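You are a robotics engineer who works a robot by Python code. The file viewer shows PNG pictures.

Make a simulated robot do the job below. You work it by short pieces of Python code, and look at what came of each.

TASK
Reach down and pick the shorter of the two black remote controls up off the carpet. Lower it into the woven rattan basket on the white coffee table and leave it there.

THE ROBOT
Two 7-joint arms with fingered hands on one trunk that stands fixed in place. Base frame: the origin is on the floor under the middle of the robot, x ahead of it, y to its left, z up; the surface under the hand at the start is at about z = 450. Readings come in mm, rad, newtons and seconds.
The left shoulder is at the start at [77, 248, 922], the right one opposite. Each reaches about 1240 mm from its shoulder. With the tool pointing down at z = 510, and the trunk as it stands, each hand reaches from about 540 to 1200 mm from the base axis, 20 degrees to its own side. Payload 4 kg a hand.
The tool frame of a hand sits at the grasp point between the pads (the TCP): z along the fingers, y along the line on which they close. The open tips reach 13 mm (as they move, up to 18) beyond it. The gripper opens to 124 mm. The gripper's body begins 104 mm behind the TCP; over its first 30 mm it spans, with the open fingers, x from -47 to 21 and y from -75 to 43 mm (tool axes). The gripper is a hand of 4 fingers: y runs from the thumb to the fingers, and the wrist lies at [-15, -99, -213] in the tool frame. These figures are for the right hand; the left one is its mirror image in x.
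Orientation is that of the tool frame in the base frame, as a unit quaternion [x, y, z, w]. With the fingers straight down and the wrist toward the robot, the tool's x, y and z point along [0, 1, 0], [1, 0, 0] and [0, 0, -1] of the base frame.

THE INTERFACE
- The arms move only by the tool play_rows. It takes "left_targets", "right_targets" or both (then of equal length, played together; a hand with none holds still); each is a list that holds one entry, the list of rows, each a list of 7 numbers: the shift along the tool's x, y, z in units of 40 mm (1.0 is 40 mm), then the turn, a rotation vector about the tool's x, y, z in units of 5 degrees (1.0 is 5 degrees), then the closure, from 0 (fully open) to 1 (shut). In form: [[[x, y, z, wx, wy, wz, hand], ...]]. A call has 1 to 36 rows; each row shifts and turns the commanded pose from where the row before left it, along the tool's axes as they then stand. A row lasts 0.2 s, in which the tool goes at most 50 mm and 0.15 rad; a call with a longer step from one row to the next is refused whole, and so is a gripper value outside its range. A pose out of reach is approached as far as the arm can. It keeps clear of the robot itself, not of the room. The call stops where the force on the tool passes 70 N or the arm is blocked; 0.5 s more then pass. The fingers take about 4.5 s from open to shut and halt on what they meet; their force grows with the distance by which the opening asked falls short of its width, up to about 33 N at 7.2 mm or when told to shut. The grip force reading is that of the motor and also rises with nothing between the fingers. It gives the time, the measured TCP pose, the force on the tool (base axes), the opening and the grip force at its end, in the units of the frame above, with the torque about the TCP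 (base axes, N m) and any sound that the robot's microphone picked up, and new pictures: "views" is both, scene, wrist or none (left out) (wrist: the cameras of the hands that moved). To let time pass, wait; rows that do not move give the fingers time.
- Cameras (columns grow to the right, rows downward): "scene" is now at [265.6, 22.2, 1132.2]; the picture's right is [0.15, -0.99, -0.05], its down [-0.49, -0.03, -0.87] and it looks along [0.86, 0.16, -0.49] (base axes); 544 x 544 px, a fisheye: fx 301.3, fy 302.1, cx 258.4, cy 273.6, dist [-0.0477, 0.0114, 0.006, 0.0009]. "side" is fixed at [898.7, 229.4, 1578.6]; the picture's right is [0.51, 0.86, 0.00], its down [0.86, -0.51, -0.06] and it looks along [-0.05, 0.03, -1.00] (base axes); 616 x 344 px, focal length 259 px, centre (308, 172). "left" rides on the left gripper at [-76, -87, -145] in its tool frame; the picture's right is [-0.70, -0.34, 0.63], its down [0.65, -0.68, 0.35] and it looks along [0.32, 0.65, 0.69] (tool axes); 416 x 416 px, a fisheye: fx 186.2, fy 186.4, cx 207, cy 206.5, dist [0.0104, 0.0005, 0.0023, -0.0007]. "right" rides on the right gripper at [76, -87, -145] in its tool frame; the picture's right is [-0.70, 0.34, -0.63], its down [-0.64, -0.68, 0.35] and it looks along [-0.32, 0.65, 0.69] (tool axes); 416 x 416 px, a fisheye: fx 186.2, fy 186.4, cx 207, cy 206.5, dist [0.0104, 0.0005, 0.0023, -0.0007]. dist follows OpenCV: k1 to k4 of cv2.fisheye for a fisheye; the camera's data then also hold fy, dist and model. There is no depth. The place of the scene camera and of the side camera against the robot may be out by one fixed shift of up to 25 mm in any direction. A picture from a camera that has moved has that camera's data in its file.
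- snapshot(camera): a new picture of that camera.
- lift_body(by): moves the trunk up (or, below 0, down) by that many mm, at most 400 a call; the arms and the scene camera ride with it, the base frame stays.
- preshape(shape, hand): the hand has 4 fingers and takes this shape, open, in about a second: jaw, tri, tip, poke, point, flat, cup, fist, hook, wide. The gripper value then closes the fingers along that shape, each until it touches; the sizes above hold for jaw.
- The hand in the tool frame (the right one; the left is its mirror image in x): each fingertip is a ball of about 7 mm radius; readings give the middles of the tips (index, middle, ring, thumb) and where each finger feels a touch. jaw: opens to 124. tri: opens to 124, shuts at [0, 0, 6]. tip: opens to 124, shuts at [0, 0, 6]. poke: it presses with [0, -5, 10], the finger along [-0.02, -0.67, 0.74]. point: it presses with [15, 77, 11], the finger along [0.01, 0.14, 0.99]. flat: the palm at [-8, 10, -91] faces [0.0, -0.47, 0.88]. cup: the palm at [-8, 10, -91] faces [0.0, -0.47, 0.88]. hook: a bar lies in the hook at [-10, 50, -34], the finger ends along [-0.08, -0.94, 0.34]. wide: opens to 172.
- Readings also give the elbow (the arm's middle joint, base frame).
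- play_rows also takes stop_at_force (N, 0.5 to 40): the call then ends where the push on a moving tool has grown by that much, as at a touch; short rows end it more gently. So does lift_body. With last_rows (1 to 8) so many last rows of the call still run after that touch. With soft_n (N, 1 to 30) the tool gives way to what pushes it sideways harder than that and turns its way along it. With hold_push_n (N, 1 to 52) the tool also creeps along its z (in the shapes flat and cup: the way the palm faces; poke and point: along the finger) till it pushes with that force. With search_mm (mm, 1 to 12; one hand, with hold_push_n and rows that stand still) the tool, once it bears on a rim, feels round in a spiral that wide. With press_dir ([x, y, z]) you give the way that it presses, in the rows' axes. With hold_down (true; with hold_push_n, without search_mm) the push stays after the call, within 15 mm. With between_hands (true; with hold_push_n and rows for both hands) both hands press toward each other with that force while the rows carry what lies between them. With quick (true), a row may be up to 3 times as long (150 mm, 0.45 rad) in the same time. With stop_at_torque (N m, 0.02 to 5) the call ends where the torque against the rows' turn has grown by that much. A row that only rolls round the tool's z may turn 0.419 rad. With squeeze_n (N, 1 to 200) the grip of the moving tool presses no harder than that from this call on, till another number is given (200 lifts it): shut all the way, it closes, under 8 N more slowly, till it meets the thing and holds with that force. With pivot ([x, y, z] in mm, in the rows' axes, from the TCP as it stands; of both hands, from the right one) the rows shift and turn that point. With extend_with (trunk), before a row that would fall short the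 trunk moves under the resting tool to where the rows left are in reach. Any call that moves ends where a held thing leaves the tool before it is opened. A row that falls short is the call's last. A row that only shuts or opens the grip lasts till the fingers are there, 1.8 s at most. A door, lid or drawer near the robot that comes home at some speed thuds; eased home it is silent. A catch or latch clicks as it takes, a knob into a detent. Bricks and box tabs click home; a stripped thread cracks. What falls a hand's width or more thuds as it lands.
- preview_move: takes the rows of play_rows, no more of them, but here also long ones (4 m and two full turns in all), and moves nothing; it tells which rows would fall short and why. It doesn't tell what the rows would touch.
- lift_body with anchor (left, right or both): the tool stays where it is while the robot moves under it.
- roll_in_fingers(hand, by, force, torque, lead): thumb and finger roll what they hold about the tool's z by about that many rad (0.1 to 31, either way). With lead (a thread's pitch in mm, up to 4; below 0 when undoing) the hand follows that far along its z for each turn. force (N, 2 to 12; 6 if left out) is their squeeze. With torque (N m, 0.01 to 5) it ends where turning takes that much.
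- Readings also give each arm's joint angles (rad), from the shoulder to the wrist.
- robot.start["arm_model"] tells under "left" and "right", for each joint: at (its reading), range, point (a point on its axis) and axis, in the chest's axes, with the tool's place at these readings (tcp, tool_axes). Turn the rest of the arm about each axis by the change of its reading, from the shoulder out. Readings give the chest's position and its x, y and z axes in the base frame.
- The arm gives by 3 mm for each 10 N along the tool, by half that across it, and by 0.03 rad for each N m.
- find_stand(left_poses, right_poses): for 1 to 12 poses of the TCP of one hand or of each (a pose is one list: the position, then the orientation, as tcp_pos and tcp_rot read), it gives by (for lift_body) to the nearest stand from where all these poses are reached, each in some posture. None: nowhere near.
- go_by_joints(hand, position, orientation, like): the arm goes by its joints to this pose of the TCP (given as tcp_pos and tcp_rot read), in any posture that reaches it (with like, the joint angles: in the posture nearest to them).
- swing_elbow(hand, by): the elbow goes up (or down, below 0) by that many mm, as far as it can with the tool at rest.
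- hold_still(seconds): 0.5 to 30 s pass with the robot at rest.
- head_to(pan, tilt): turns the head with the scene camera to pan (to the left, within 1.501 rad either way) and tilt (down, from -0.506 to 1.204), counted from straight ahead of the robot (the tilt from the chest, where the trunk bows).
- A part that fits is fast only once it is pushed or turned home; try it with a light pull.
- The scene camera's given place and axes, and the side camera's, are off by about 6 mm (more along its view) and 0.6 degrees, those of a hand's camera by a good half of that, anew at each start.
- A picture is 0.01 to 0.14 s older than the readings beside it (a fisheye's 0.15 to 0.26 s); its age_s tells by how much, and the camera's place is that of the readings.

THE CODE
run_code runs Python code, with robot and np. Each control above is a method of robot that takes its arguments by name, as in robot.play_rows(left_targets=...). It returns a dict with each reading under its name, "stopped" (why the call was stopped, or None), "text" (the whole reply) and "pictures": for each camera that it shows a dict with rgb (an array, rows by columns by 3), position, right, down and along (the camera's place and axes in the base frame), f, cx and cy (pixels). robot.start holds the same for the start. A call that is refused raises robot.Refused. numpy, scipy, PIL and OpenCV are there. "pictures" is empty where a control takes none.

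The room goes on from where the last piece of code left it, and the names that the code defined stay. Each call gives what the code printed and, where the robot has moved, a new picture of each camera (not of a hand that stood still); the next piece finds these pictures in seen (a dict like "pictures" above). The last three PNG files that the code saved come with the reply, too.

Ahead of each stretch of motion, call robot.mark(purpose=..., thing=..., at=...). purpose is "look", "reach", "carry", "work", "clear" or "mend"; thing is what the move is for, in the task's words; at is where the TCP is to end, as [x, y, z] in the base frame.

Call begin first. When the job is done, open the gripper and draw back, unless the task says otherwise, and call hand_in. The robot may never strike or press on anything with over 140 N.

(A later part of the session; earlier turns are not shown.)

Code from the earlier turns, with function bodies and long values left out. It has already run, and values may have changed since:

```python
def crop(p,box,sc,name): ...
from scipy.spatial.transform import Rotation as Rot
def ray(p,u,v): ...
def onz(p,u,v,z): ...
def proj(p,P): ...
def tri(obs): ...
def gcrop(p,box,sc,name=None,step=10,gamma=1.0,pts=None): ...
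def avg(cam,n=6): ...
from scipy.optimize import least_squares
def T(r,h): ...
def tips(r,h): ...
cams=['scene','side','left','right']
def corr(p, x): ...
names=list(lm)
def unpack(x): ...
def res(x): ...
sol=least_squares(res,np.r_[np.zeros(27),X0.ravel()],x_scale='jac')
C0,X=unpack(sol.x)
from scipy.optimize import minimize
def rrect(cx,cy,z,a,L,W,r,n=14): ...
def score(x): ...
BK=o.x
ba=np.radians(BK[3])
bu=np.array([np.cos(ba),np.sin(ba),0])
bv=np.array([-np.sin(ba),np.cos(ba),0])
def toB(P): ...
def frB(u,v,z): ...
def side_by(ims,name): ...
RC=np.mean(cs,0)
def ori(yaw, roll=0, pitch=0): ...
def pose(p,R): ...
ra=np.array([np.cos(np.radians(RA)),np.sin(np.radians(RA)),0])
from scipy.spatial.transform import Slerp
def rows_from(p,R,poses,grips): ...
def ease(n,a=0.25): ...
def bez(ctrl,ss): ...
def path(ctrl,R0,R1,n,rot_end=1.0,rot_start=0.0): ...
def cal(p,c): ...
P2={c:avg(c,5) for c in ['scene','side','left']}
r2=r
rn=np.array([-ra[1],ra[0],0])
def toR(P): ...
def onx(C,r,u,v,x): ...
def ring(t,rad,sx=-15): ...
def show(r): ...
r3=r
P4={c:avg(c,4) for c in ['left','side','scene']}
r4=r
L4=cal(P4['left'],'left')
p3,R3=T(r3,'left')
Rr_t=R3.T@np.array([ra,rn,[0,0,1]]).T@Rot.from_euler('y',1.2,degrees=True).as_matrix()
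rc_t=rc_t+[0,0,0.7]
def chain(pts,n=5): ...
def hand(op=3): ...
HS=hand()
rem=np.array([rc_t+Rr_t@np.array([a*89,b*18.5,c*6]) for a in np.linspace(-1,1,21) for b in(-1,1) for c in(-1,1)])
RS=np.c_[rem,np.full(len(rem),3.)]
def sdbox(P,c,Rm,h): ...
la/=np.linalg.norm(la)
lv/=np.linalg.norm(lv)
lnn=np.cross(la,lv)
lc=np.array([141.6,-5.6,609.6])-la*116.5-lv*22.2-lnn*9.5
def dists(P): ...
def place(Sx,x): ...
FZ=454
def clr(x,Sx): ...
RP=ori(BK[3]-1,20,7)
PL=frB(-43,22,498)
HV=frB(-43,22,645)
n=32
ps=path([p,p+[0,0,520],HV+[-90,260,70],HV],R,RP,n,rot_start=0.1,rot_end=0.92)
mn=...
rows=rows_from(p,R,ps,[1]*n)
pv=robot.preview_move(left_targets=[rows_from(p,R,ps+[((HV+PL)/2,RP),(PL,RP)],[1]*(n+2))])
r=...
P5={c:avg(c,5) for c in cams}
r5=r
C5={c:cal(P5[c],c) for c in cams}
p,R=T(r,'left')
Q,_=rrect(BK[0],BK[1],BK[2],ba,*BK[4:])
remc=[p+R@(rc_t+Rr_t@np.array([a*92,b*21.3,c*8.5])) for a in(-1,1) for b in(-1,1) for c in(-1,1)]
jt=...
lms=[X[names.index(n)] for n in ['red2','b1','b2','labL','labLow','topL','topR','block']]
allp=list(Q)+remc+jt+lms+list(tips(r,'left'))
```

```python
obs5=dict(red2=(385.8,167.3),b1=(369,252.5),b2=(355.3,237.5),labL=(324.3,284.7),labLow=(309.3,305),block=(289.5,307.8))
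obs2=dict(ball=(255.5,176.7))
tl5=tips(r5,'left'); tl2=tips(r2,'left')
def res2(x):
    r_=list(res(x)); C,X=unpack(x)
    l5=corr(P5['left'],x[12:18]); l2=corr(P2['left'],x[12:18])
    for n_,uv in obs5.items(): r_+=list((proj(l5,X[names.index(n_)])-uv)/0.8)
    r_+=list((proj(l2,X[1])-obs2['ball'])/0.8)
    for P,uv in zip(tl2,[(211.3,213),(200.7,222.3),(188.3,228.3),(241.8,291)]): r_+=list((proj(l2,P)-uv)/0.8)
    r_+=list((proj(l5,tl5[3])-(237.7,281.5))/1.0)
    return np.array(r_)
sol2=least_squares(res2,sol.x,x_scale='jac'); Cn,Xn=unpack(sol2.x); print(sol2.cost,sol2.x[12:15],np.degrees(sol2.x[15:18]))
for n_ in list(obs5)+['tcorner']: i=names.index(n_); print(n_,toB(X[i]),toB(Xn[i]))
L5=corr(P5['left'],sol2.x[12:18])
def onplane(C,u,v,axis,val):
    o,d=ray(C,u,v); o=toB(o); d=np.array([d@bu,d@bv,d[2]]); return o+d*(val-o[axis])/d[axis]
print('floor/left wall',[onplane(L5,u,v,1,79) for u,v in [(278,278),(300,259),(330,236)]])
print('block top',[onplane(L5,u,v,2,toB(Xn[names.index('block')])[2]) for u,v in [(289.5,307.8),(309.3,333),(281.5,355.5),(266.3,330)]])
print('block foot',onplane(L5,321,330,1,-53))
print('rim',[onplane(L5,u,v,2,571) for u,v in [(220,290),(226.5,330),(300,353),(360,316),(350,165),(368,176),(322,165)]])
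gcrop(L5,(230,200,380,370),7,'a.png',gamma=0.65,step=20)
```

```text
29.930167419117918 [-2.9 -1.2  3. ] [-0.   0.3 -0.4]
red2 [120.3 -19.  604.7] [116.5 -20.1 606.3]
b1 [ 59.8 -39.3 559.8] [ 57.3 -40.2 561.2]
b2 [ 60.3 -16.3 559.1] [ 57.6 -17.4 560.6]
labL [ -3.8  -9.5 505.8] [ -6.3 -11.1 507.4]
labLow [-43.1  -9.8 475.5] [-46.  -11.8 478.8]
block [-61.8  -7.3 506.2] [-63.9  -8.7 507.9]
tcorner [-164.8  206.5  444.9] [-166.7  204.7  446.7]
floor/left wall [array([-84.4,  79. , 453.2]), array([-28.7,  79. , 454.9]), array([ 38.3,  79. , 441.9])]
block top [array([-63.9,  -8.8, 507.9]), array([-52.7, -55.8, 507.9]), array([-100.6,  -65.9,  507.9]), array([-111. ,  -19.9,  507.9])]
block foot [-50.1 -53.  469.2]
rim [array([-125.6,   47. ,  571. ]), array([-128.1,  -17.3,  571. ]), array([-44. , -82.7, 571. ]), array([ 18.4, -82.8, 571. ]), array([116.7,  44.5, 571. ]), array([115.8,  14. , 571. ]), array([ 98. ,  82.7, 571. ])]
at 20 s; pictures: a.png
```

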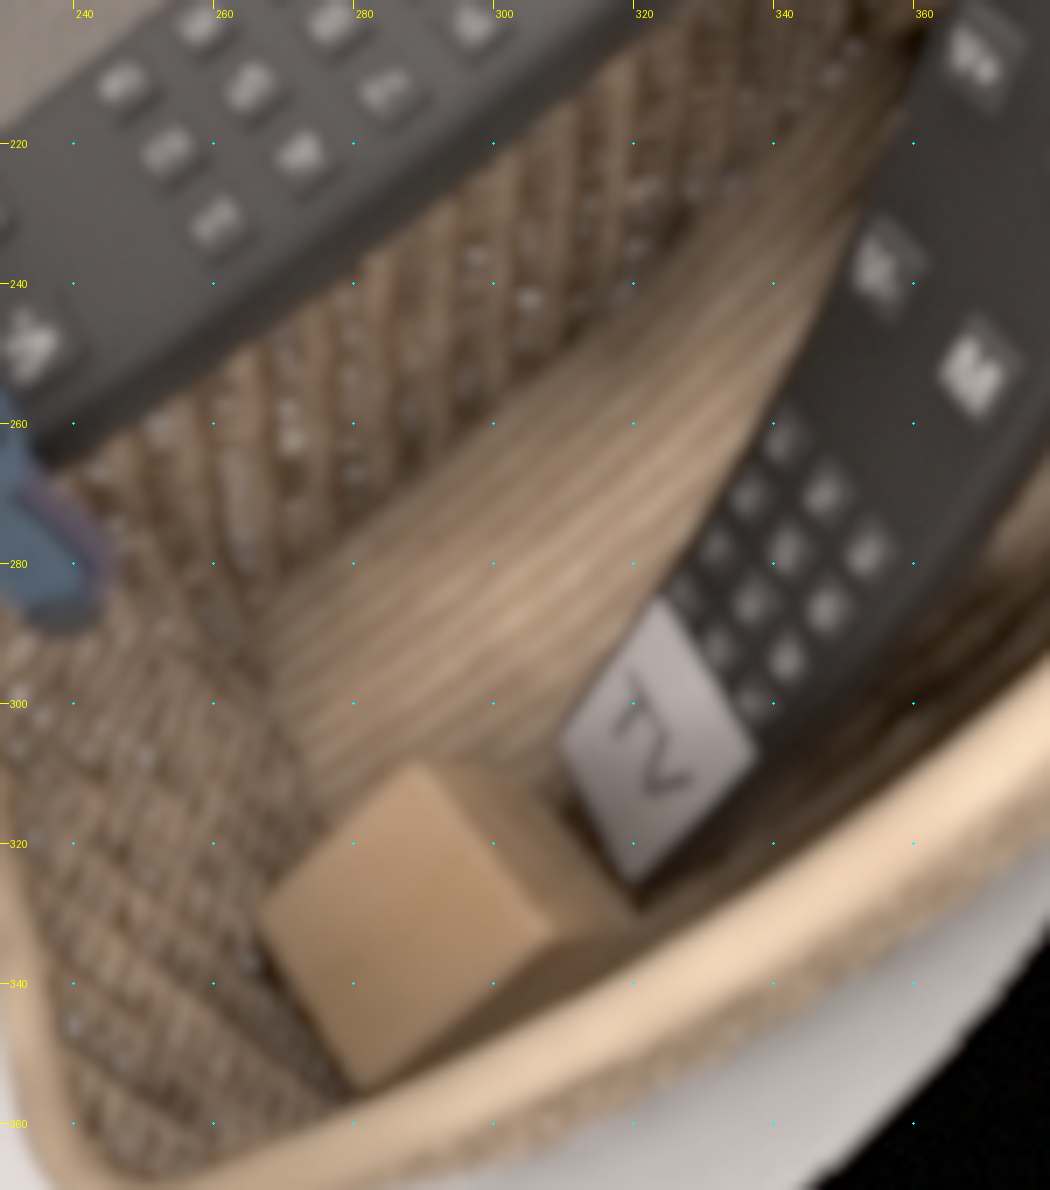

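```python
FZ=456
def hand(op=3):
    s=[]
    s+=chain([(-10,37,-90,10),(-9,51+op*.5,-40,9.5),(-8,44+op*.8,-9,8),(-7.5,27+op,5.5,7)])
    s+=chain([(13,38,-89,10),(11,63+op*.5,-42,9.5),(10,48+op*.8,-9,8),(9.2,27.3+op,5.1,7)])
    s+=chain([(34,35,-91,10),(30,57+op*.5,-44,9.5),(28,45+op*.8,-13,8),(26,26.7+op,0,7)])
    s+=chain([(0,-12.6,-106.5,15),(0,-15,-82,18),(0,-18-op*.4,-54,13),(0,-22-op*.8,-14,10),(0,-35.5-op,7,7.5)])
    for t,rad in [(82,30),(70,31),(60,31),(40,28)]: s+=[np.r_[q,4] for q in ring(t,rad,15)]
    s+=[np.array([15,-99,-213,50])]
    for x in (-8,13,34): s+=chain([(x*.7+4,-38,-133,14),(x,-5,-115,15),(x,30,-94,13)])
    s+=chain([(-15,-65,-160,10),(-78,-90,-152,10)])+[np.array([-82,-95,-151,20])]
    return np.array(s,float)
HS=hand(3); OFF=np.array([-2.5,-1,1])
cands={}
for roll in (20,23,26,29):
  for margin in (3,):
    cons=[dict(type='ineq',fun=lambda x:np.concatenate([np.r_[clr(x+[0,0,dz,0,0,0],HS).min(1),clr(x+[0,0,dz,0,0,0],RS).min(1)-4] for dz in (0,30,70)])-margin),dict(type='ineq',fun=lambda x:place(RS,x)[:,2]-3-FZ)]
    o=minimize(lambda x:place(RS,x)[:,2].mean(),[-43,24,510,0,roll,8],constraints=cons,bounds=[(-70,0),(0,50),(460,560),(-4,4),(roll,roll),(-15,30)],method='SLSQP')
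    x=o.x; cands[roll]=x
    print(o.success,margin,x,'CoM drop',round(o.fun-FZ-9,1),clr(x,HS).min(0),clr(x,RS).min(0),[HS[i] for i in clr(x,HS).argmin(0)])
    tg=frB(*(x[:3]+OFF)); Rt=ori(BK[3]+x[3],x[4],x[5])
    ps=path([p,tg+[0,0,110],tg],R,Rt,10,rot_end=0.35)
    print(robot.preview_move(left_targets=[rows_from(p,R,ps,[1]*10)])['text'].split('left fingertips')[0])
```

```text
True 3 [-44.1  19.2 509.4  -1.4  20.   10.8] CoM drop 31.3 [3.  7.6 4. ] [8.3 7.6 7. ] [array([ 11. ,  64.5, -42. ,   9.5]), array([  0. , -38.5,   7. ,   7.5]), array([  0. , -38.5,   7. ,   7.5])]
every row is in reach

True 3 [-44.   22.5 505.3  -3.5  23.    8.5] CoM drop 28.6 [3.  3.  4.5] [7.9 9.7 9.9] [array([ 11. ,  64.5, -42. ,   9.5]), array([  0. , -38.5,   7. ,   7.5]), array([  0. , -38.5,   7. ,   7.5])]
every row is in reach

True 3 [-43.8  25.8 505.8  -4.   26.    8.5] CoM drop 29.2 [3.1 3.  5.1] [ 7.9 13.3 13.6] [array([ 11. ,  64.5, -42. ,   9.5]), array([  0. , -38.5,   7. ,   7.5]), array([  0. , -38.5,   7. ,   7.5])]
every row is in reach

True 3 [-43.6  27.1 505.5  -4.   29.    8.3] CoM drop 29.3 [3.8 3.  5.8] [ 8.  15.1 15.1] [array([10. , 50.4, -9. ,  8. ]), array([  0. , -38.5,   7. ,   7.5]), array([  0. , -38.5,   7. ,   7.5])]
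every row is in reach
at 20 s; pictures: scene, side
```

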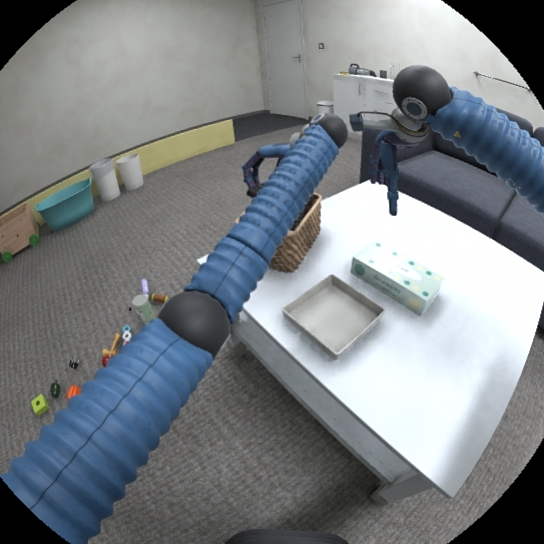

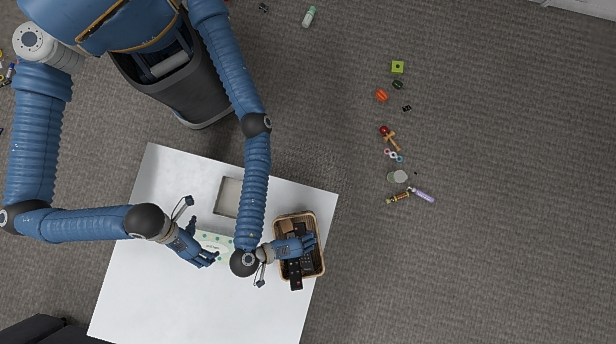

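```python
H0=hand(0); H2=hand(2.5)
for roll in (26,28,30,32,34):
    cons=[dict(type='ineq',fun=lambda x:np.concatenate([np.r_[clr(x+[0,0,dz,0,0,0],H0).min(1)-3,clr(x+[0,0,dz,0,0,0],H2).min(1)-1,clr(x+[0,0,dz,0,0,0],RS).min(1)-5] for dz in (0,10,30,70)])),dict(type='ineq',fun=lambda x:place(RS,x)[:,2]-3-FZ)]
    o=minimize(lambda x:place(RS,x)[:,2].mean(),[-47,29,492,0,roll,2],constraints=cons,bounds=[(-70,0),(0,50),(460,560),(-4,4),(roll,roll),(-15,30)],method='SLSQP')
    x=o.x; cands[roll]=x
    up=H0[:,2]<-100
    print(o.success,x,'CoM drop',round(o.fun-FZ-9,1),'fingers',clr(x,H0[~up]).min(0),'palm',clr(x,H0[up]).min(0),H0[up][clr(x,H0[up])[:,0].argmin()],'remote',clr(x,RS).min(0))
    tg=frB(*(x[:3]+OFF)); Rt=ori(BK[3]+x[3],x[4],x[5])
    ps=path([p,tg+[0,0,110],tg],R,Rt,10,rot_end=0.35)
    print(robot.preview_move(left_targets=[rows_from(p,R,ps,[1]*10)])['text'].split('left fingertips')[0])
```

```text
False [-48.2  28.8 492.   -0.2  26.    2. ] CoM drop 18.9 fingers [2.3 2.6 4.7] palm [ 2.2 61.9 55.6] [   7.2  -72.8 -130.     4. ] remote [ 5.  18.6 15.1]
every row is in reach

True [-48.2  28.8 492.   -0.6  28.    1.7] CoM drop 19.2 fingers [3.8 3.2 4.1] palm [ 3.  63.8 53.5] [  30.   -70.4 -131.8    4. ] remote [ 5.  18.8 15.4]
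every row is in reach

True [-47.   30.1 492.9  -1.   30.    2. ] CoM drop 20.1 fingers [3.6 5.  5.1] palm [ 3.  63.8 52.4] [  -1.6  -38.  -133.    14. ] remote [ 6.  20.3 17.1]
every row is in reach

True [-47.   32.1 497.3   2.2  32.    4.1] CoM drop 23.5 fingers [3.1 7.8 8.1] palm [ 3.  56.6 55.7] [  -1.6  -38.  -133.    14. ] remote [ 6.4 23.5 18.4]
every row is in reach

True [-47.   33.1 502.4   4.   34.    6.6] CoM drop 27.4 fingers [ 3.6 10.  10. ] palm [ 3.  53.1 59.4] [  -1.6  -38.  -133.    14. ] remote [ 5.9 25.7 18.8]
every row is in reach
at 20 s; pictures: scene, side
```

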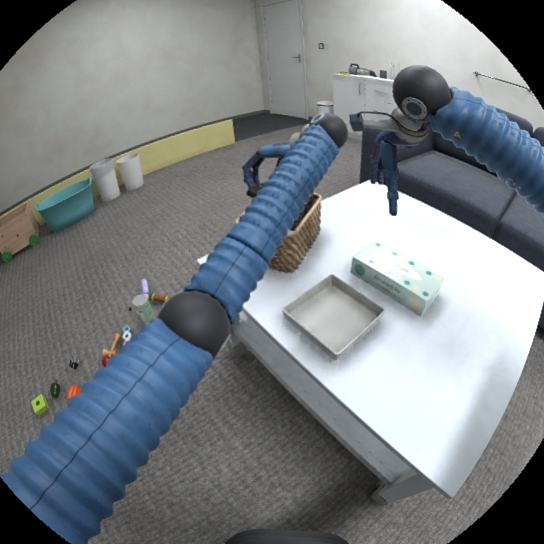

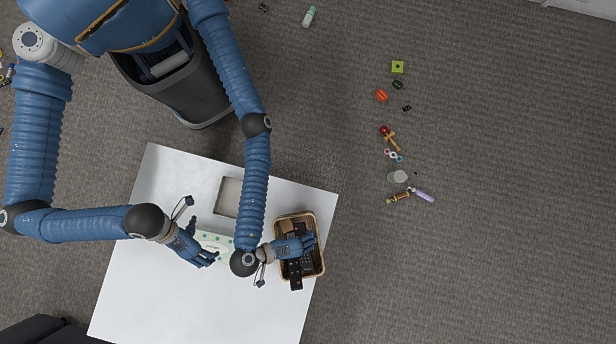

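```python
xF=np.array([-45,29,494,-1,29,3.])
PL=frB(*(xF[:3]+OFF)); RP=ori(BK[3]+xF[3],xF[4],xF[5])
p,R=T(r,'left'); M=PL+[0,0,75]
ps=path([p,M+[0,0,35],M],R,RP,8,rot_end=0.7)
def clear_at(q,Q,Sx): 
    W=Sx[:,:3]@Q.T+q; Bq=np.array([toB(w) for w in W])-OFF; return (dists(Bq)-Sx[:,3:4]).min(0),Bq
for q,Q in ps: print(toB(q),clear_at(q,Q,H0)[0],clear_at(q,Q,RS)[0])
robot.mark(purpose="carry",thing="the shorter black remote control",at=[float(x) for x in PL])
r=robot.play_rows(left_targets=[rows_from(p,R,ps,[1]*8)]); show(r)
def check(r):
    Pn={c:avg(c,4) for c in cams}; Cc={c:cal(Pn[c],c) for c in cams}; Cc['left']=corr(Pn['left'],sol2.x[12:18])
    p,R=T(r,'left'); print('rot err',np.degrees(Rot.from_matrix(RP.T@R).as_rotvec()),'B',toB(p)-OFF,'hand',clear_at(p,R,H0)[0],'remote',clear_at(p,R,RS)[0],'lowest',clear_at(p,R,RS)[1][:,2].min()-3)
    Q,_=rrect(BK[0],BK[1],BK[2],ba,*BK[4:]); sh=OFF[0]*bu+OFF[1]*bv+[0,0,OFF[2]]
    gcrop(Cc['left'],(140,100,416,390),4,'a.png',gamma=0.65,pts=list(Q+sh)+[l+sh for l in lms],step=1000)
    side_by([gcrop(Cc['side'],(225,195,345,300),8,None,gamma=0.7,step=1000),gcrop(Cc['scene'],(215,135,365,285),5.5,None,gamma=0.7,step=1000)],'b.png')
    gcrop(Cc['right'],(20,30,280,230),4,'c.png',gamma=0.7,step=1000)
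    return Cc
C6=check(r)
```

```text
[-43.3  21.6 642.7] [ 68.5 112.1 110.6] [ 43.8  32.7 119.1]
[-44.3  23.  633.3] [ 60.3 104.2 100.4] [ 40.2  28.8 109.8]
[-45.4  24.7 620.7] [49.5 93.7 86.9] [32.2 25.2 97.6]
[-46.3  26.1 608.1] [39.2 83.  73.4] [24.2 22.2 85.3]
[-46.9  27.1 595.4] [29.7 72.3 60.1] [12.8 20.1 73.2]
[-47.4  27.8 582.7] [21.3 62.3 47.7] [ 7.  20.1 61.5]
[-47.5  28.  573.2] [16.8 54.8 38.8] [ 7.8 20.1 53. ]
[-47.5  28.  570. ] [15.3 52.3 35.8] [ 7.8 20.1 50.2]
stopped None
t: 21.6
left_tcp_pos: [1045.9, 117.8, 570.3]
left_tcp_rot: [0.186, 0.95, 0.252, 0.021]
left_contact_force: [1.1, 0.1, -0.4]
left_ft_torque: [-0.03, 0.05, 0.0]
left_grip_width: 47.6
left_finger_force: 20.0
left_shape: jaw
left_fingertips: [[-7.9, 26.5, 5.1], [9.3, 27.7, 5.4], [26.1, 27.3, 1.2], [-0.3, -34.5, 7.0]]
left_touch: [[-7.2, 23.3, 5.2], [9.2, 22.1, 4.9], [26.2, 22.5, 0.7], [-0.3, -22.9, -4.4]]
left_joint angles: [1.635, -0.017, -0.742, 1.026, -0.567, -1.988, 1.319]
left_elbow: [584.5, 212.3, 585.6]
left joints allow a turn about the tool's z of: [3.491, -0.698]
rot err [-0.1  0.2 -0.2] B [-46.5  28.5 569.3] hand [15.9 53.3 35.5] remote [ 6.4 20.1 50.1] lowest 530.2652700771662
at 22 s; pictures: scene, left, side, a.png, b.png, c.png
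```

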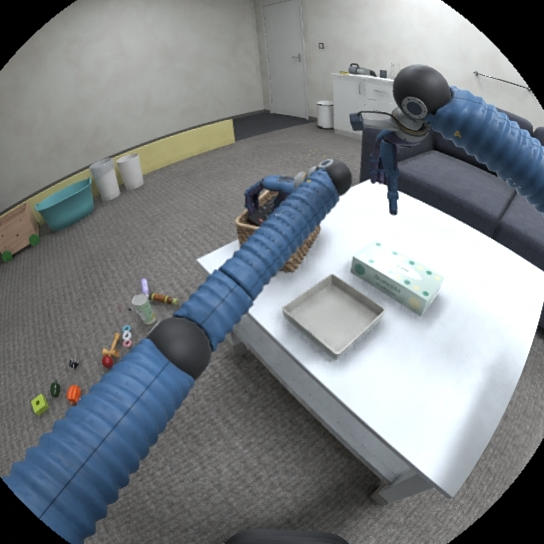

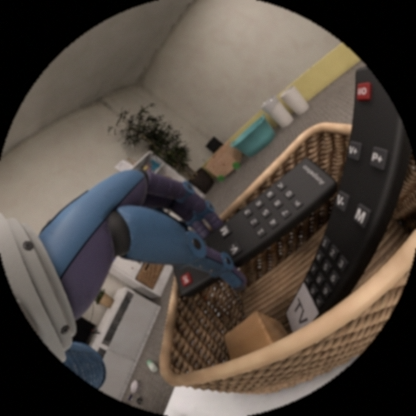

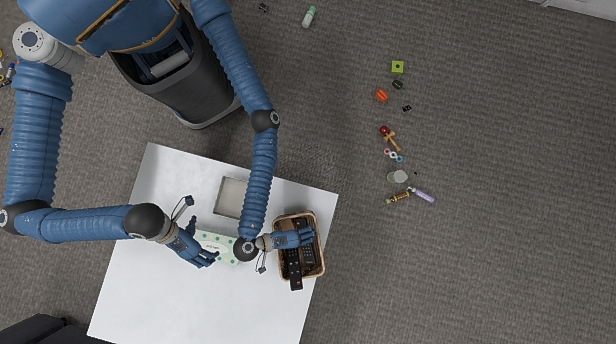

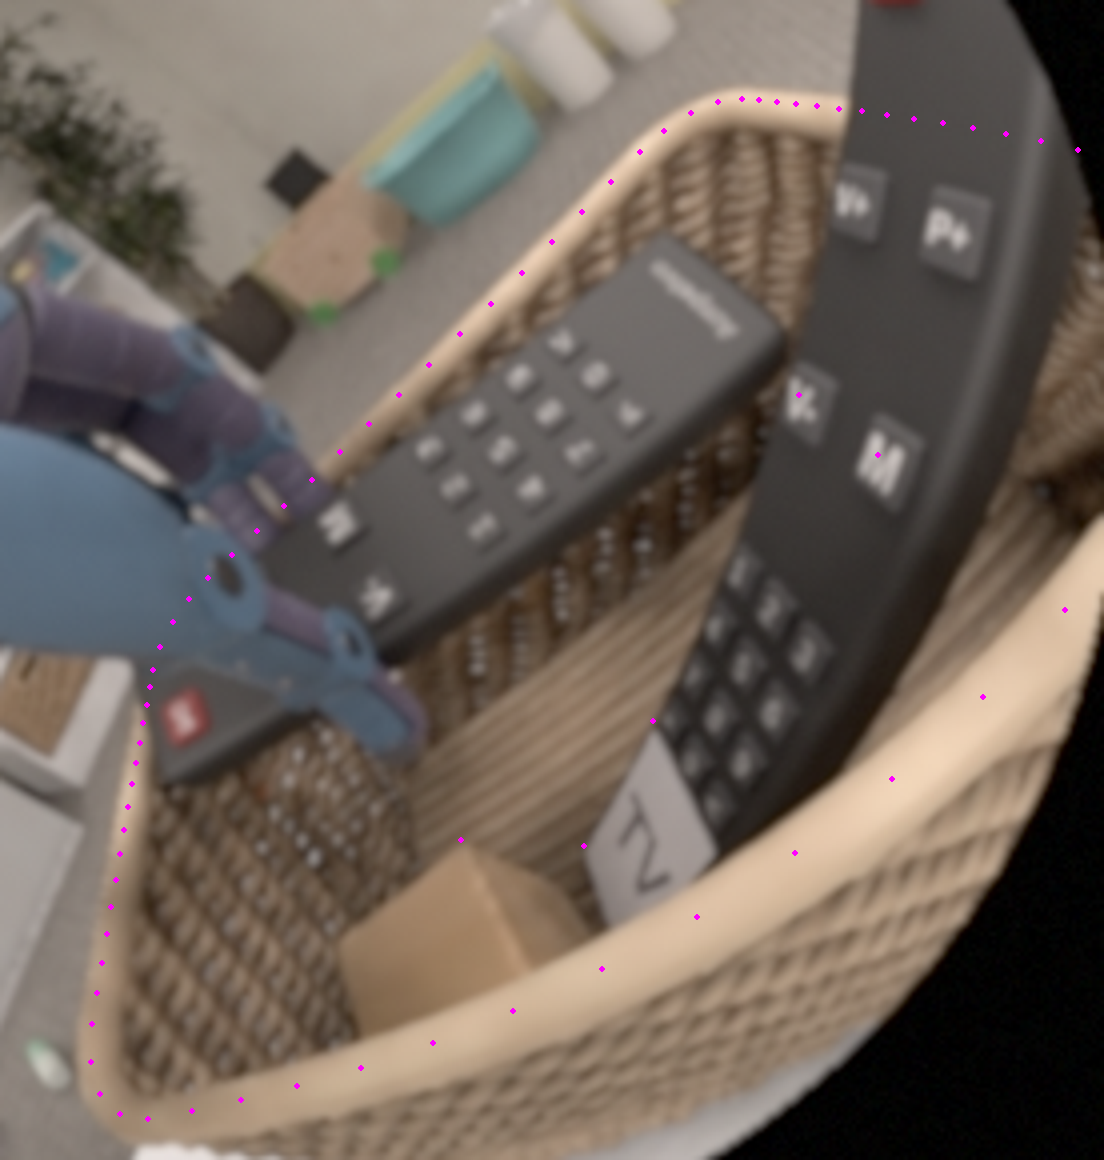

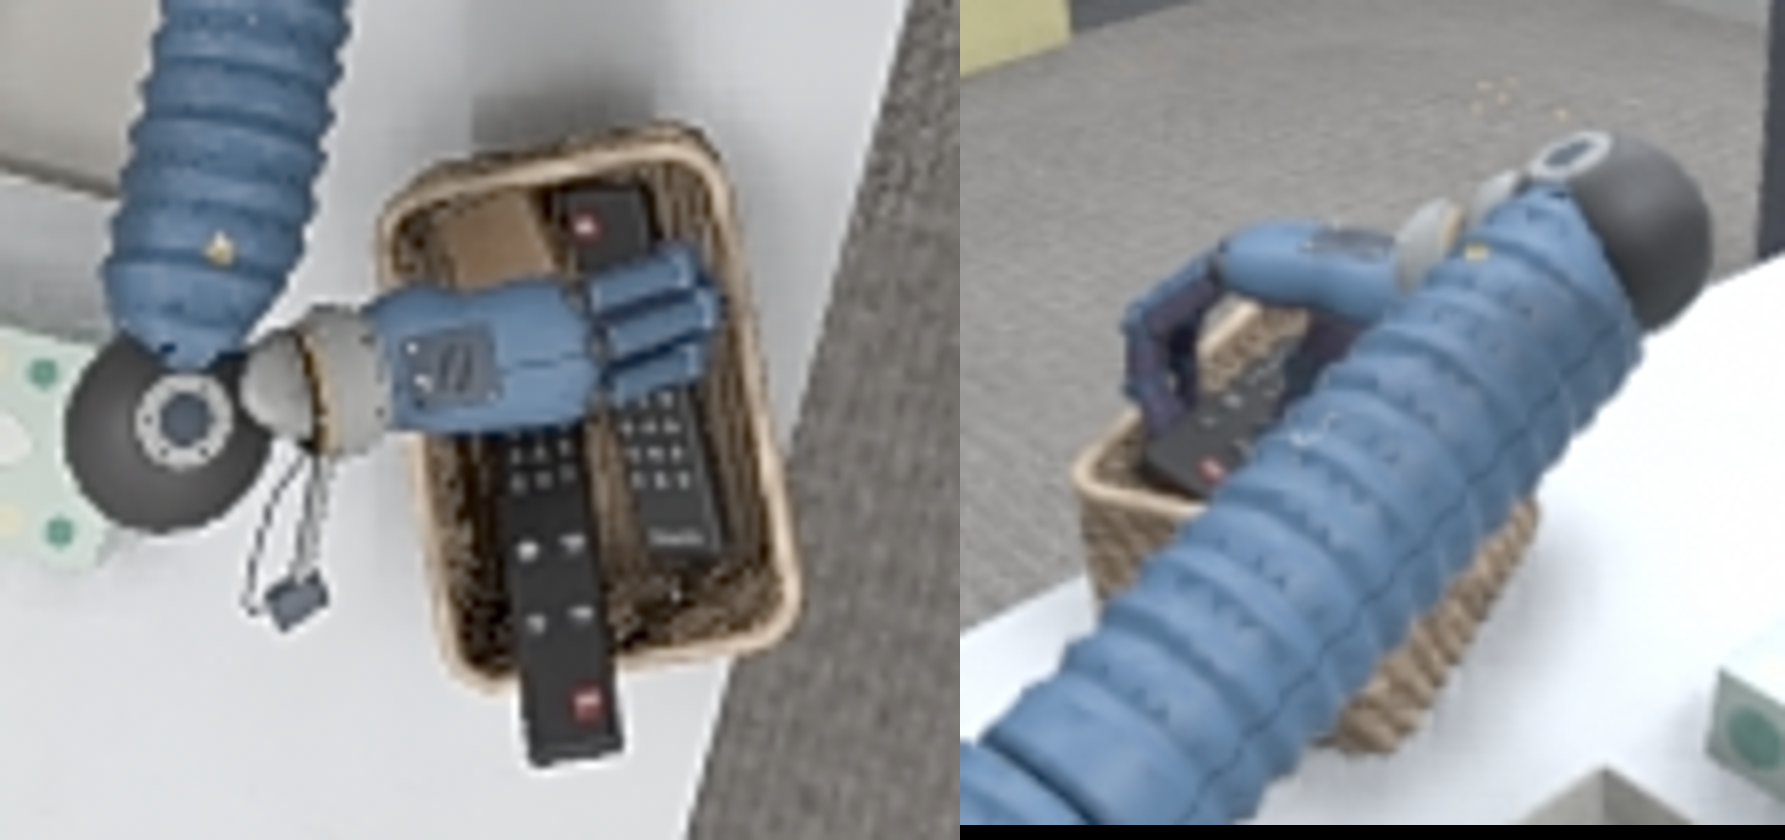

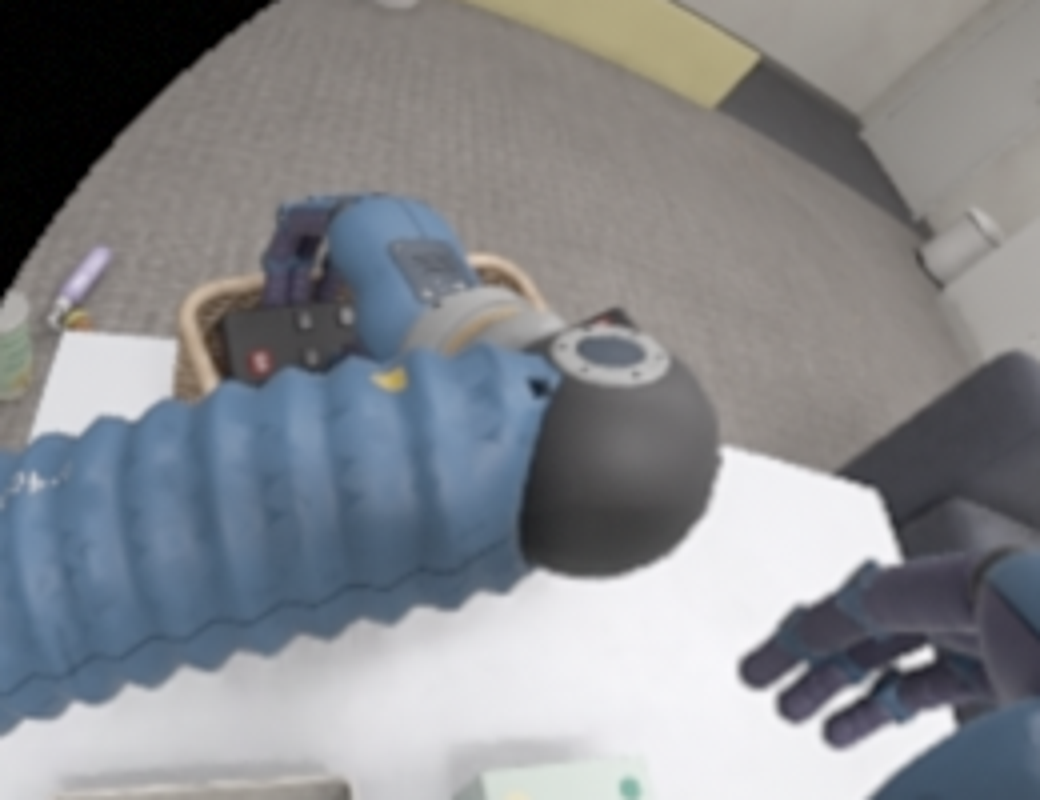

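```python
p,R=T(r,'left')
n=16
sl=Slerp([0,1],Rot.from_matrix([R,RP]))
ss=np.r_[np.linspace(0,0.88,13)[1:],0.92,0.95,0.98,1.0]
ps=[(p+(PL-p)*s,sl(min(1,2*s)).as_matrix()) for s in ss]
robot.mark(purpose="carry",thing="the shorter black remote control",at=[float(x) for x in PL])
r=robot.play_rows(left_targets=[rows_from(p,R,ps,[1]*n)],stop_at_force=2.5); show(r)
C7=check(r)
```

```text
stopped None
t: 25.6
left_tcp_pos: [1047.7, 118.9, 496.0]
left_tcp_rot: [0.186, 0.95, 0.252, 0.021]
left_contact_force: [-0.4, 0.1, -0.5]
left_ft_torque: [-0.05, 0.01, 0.03]
left_grip_width: 46.7
left_finger_force: 20.2
left_shape: jaw
left_fingertips: [[-7.9, 26.5, 5.1], [9.7, 26.2, 4.5], [26.1, 27.3, 1.2], [-1.8, -35.9, 7.2]]
left_touch: [[-8.5, 23.4, 5.0], [9.5, 22.4, 5.0], [26.4, 21.7, 0.5], [-2.3, -23.3, -4.4]]
left_joint angles: [1.576, -0.023, -0.756, 0.976, -0.565, -1.929, 1.405]
left_elbow: [572.6, 209.6, 558.1]
left joints allow a turn about the tool's z of: [3.491, -0.873]
rot err [-0.1  0.2 -0.2] B [-45.2  30.2 495. ] hand [3.  4.7 7.6] remote [ 7.7 20.3 17. ] lowest 455.9652700771662
at 26 s; pictures: scene, left, side, a.png, b.png, c.png
```

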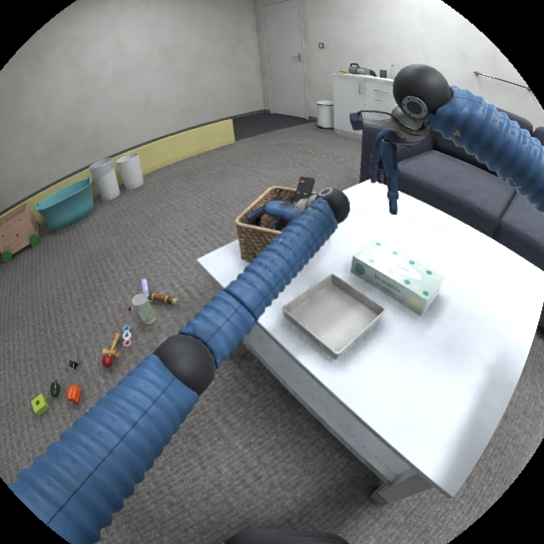

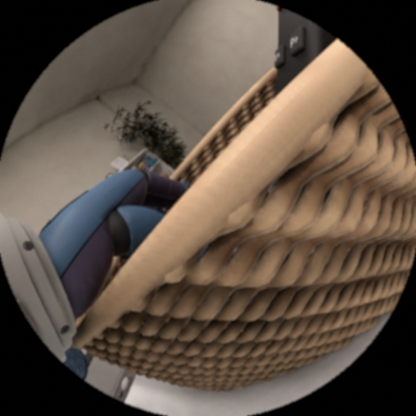

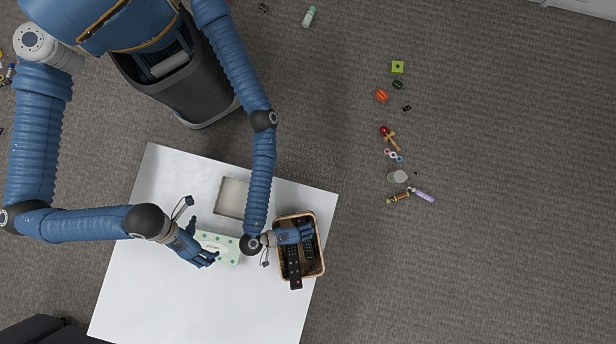

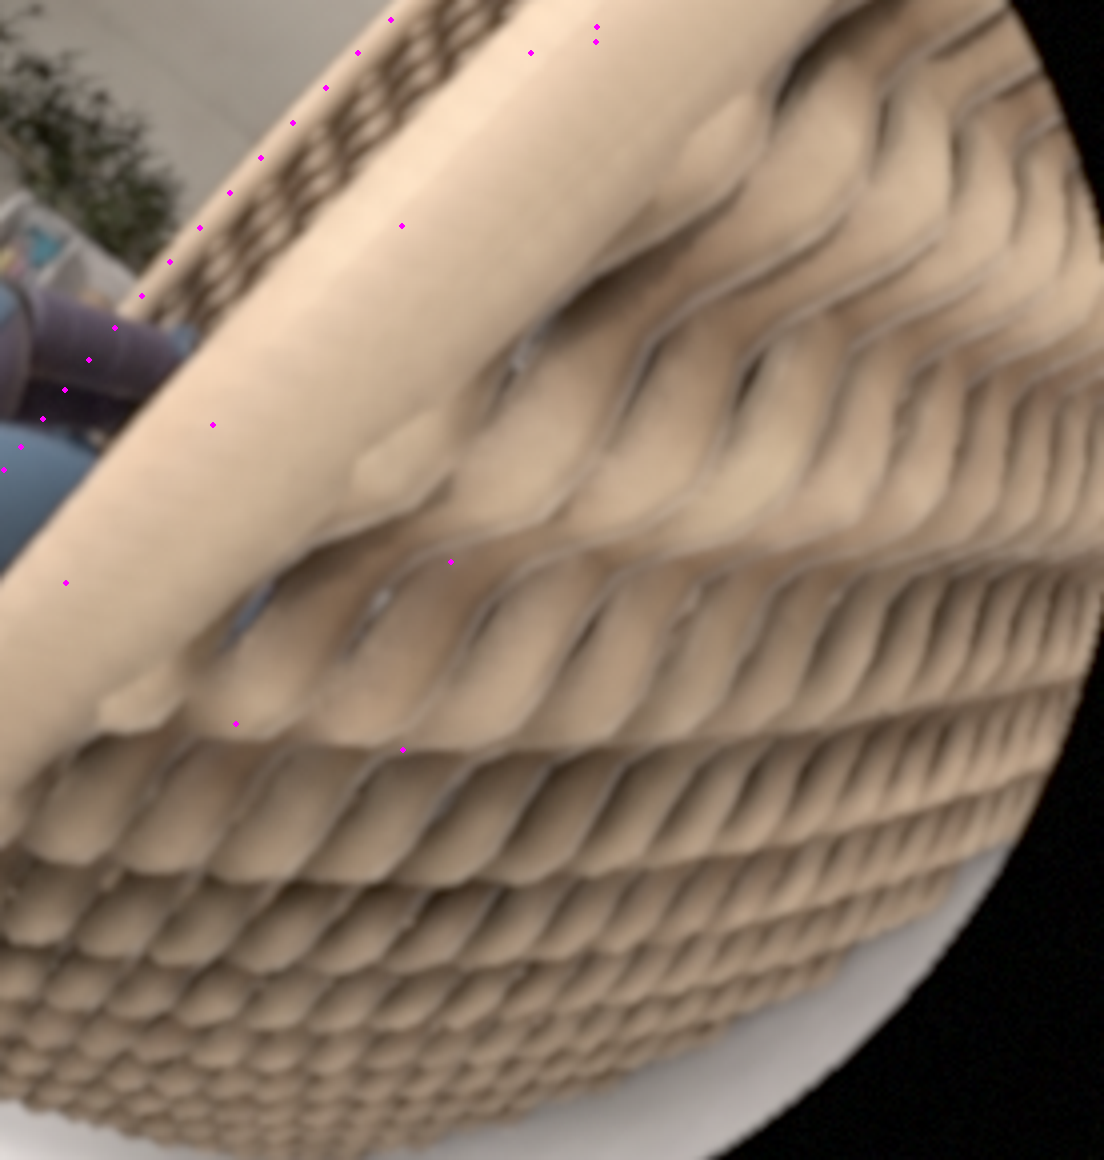

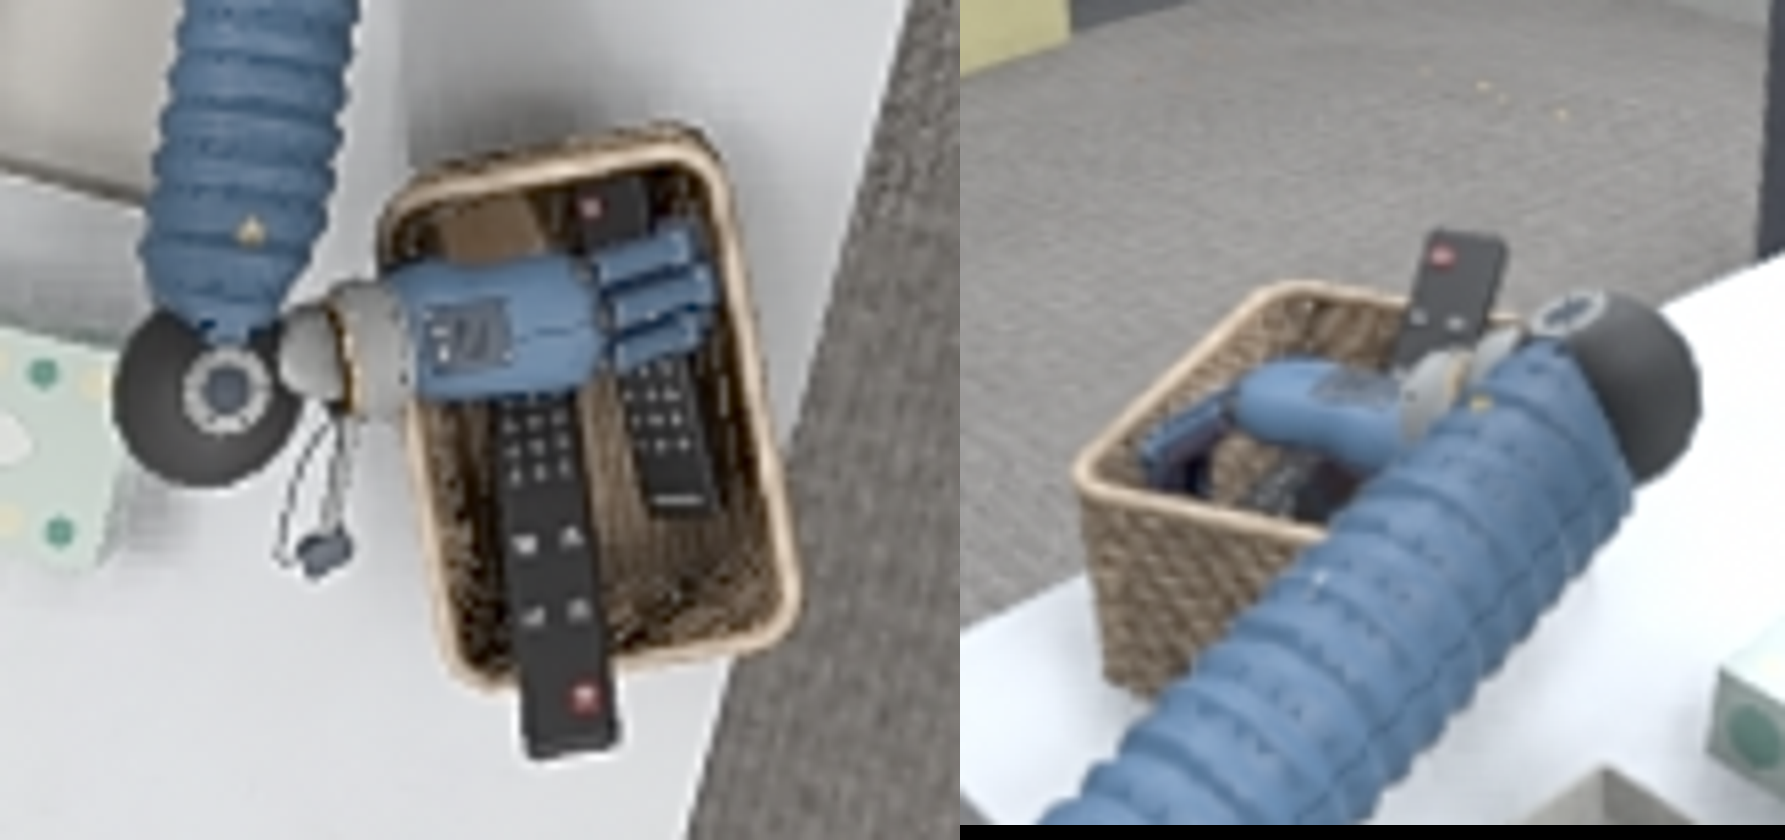

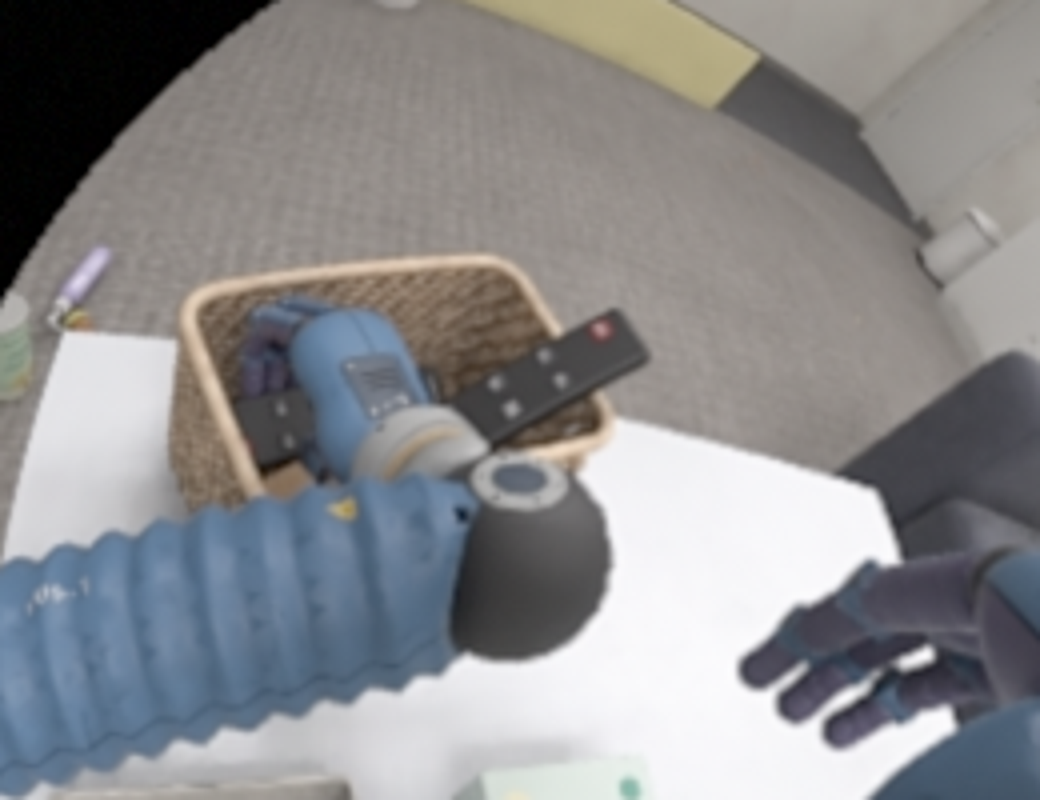

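```python
p,R=T(r,'left')
tg=p-1.2*bv+[0,0,-3.0]; Rt=Rot.from_rotvec(np.radians(1.0)*bv).as_matrix()@R
print(clear_at(tg,Rt,H0)[0],clear_at(tg,Rt,RS)[1][:,2].min()-3)
sl=Slerp([0,1],Rot.from_matrix([R,Rt]))
ps=[(p+(tg-p)*s,sl(s).as_matrix()) for s in np.linspace(0,1,5)[1:]]
robot.mark(purpose="carry",thing="the shorter black remote control",at=[float(x) for x in tg])
r=robot.play_rows(left_targets=[rows_from(p,R,ps,[1]*4)+[[0,0,0,0,0,0,1]]*2],stop_at_force=2.0); show(r)
C8=check(r)
```

```text
[3.1 3.4 7.2] 450.91830846470316
stopped stopped in row 3 (left hand): the force on the tool changed by as much as was asked; the commanded pose now lies on the row's line, as far along as the tool got
t: 26.6
left_tcp_pos: [1046.8, 118.1, 495.4]
left_tcp_rot: [0.185, 0.951, 0.248, 0.02]
left_contact_force: [0.9, -0.5, -0.4]
left_ft_torque: [0.0, -0.02, 0.0]
left_grip_width: 47.0
left_finger_force: 20.2
left_shape: jaw
left_fingertips: [[-7.9, 26.5, 5.1], [9.7, 26.2, 4.5], [26.1, 27.3, 1.2], [-0.5, -34.9, 7.5]]
left_touch: [[-8.3, 22.1, 5.1], [9.0, 22.0, 4.4], [25.6, 22.1, 1.8], [-1.0, -23.1, -4.1]]
left_joint angles: [1.576, -0.023, -0.756, 0.974, -0.559, -1.93, 1.407]
left_elbow: [572.6, 209.6, 558.1]
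left joints allow a turn about the tool's z of: [3.491, -0.698]
stopped in row 3 (left hand): the force on the tool changed by as much as was asked; the commanded pose now lies on the row's line, as far along as the tool got
rot err [ 0.4  0.2 -0.3] B [-45.8  29.1 494.4] hand [3.9 3.5 6.8] remote [ 7.1 19.2 16. ] lowest 455.415475203105
at 27 s; pictures: scene, side, a.png, b.png, c.png
```

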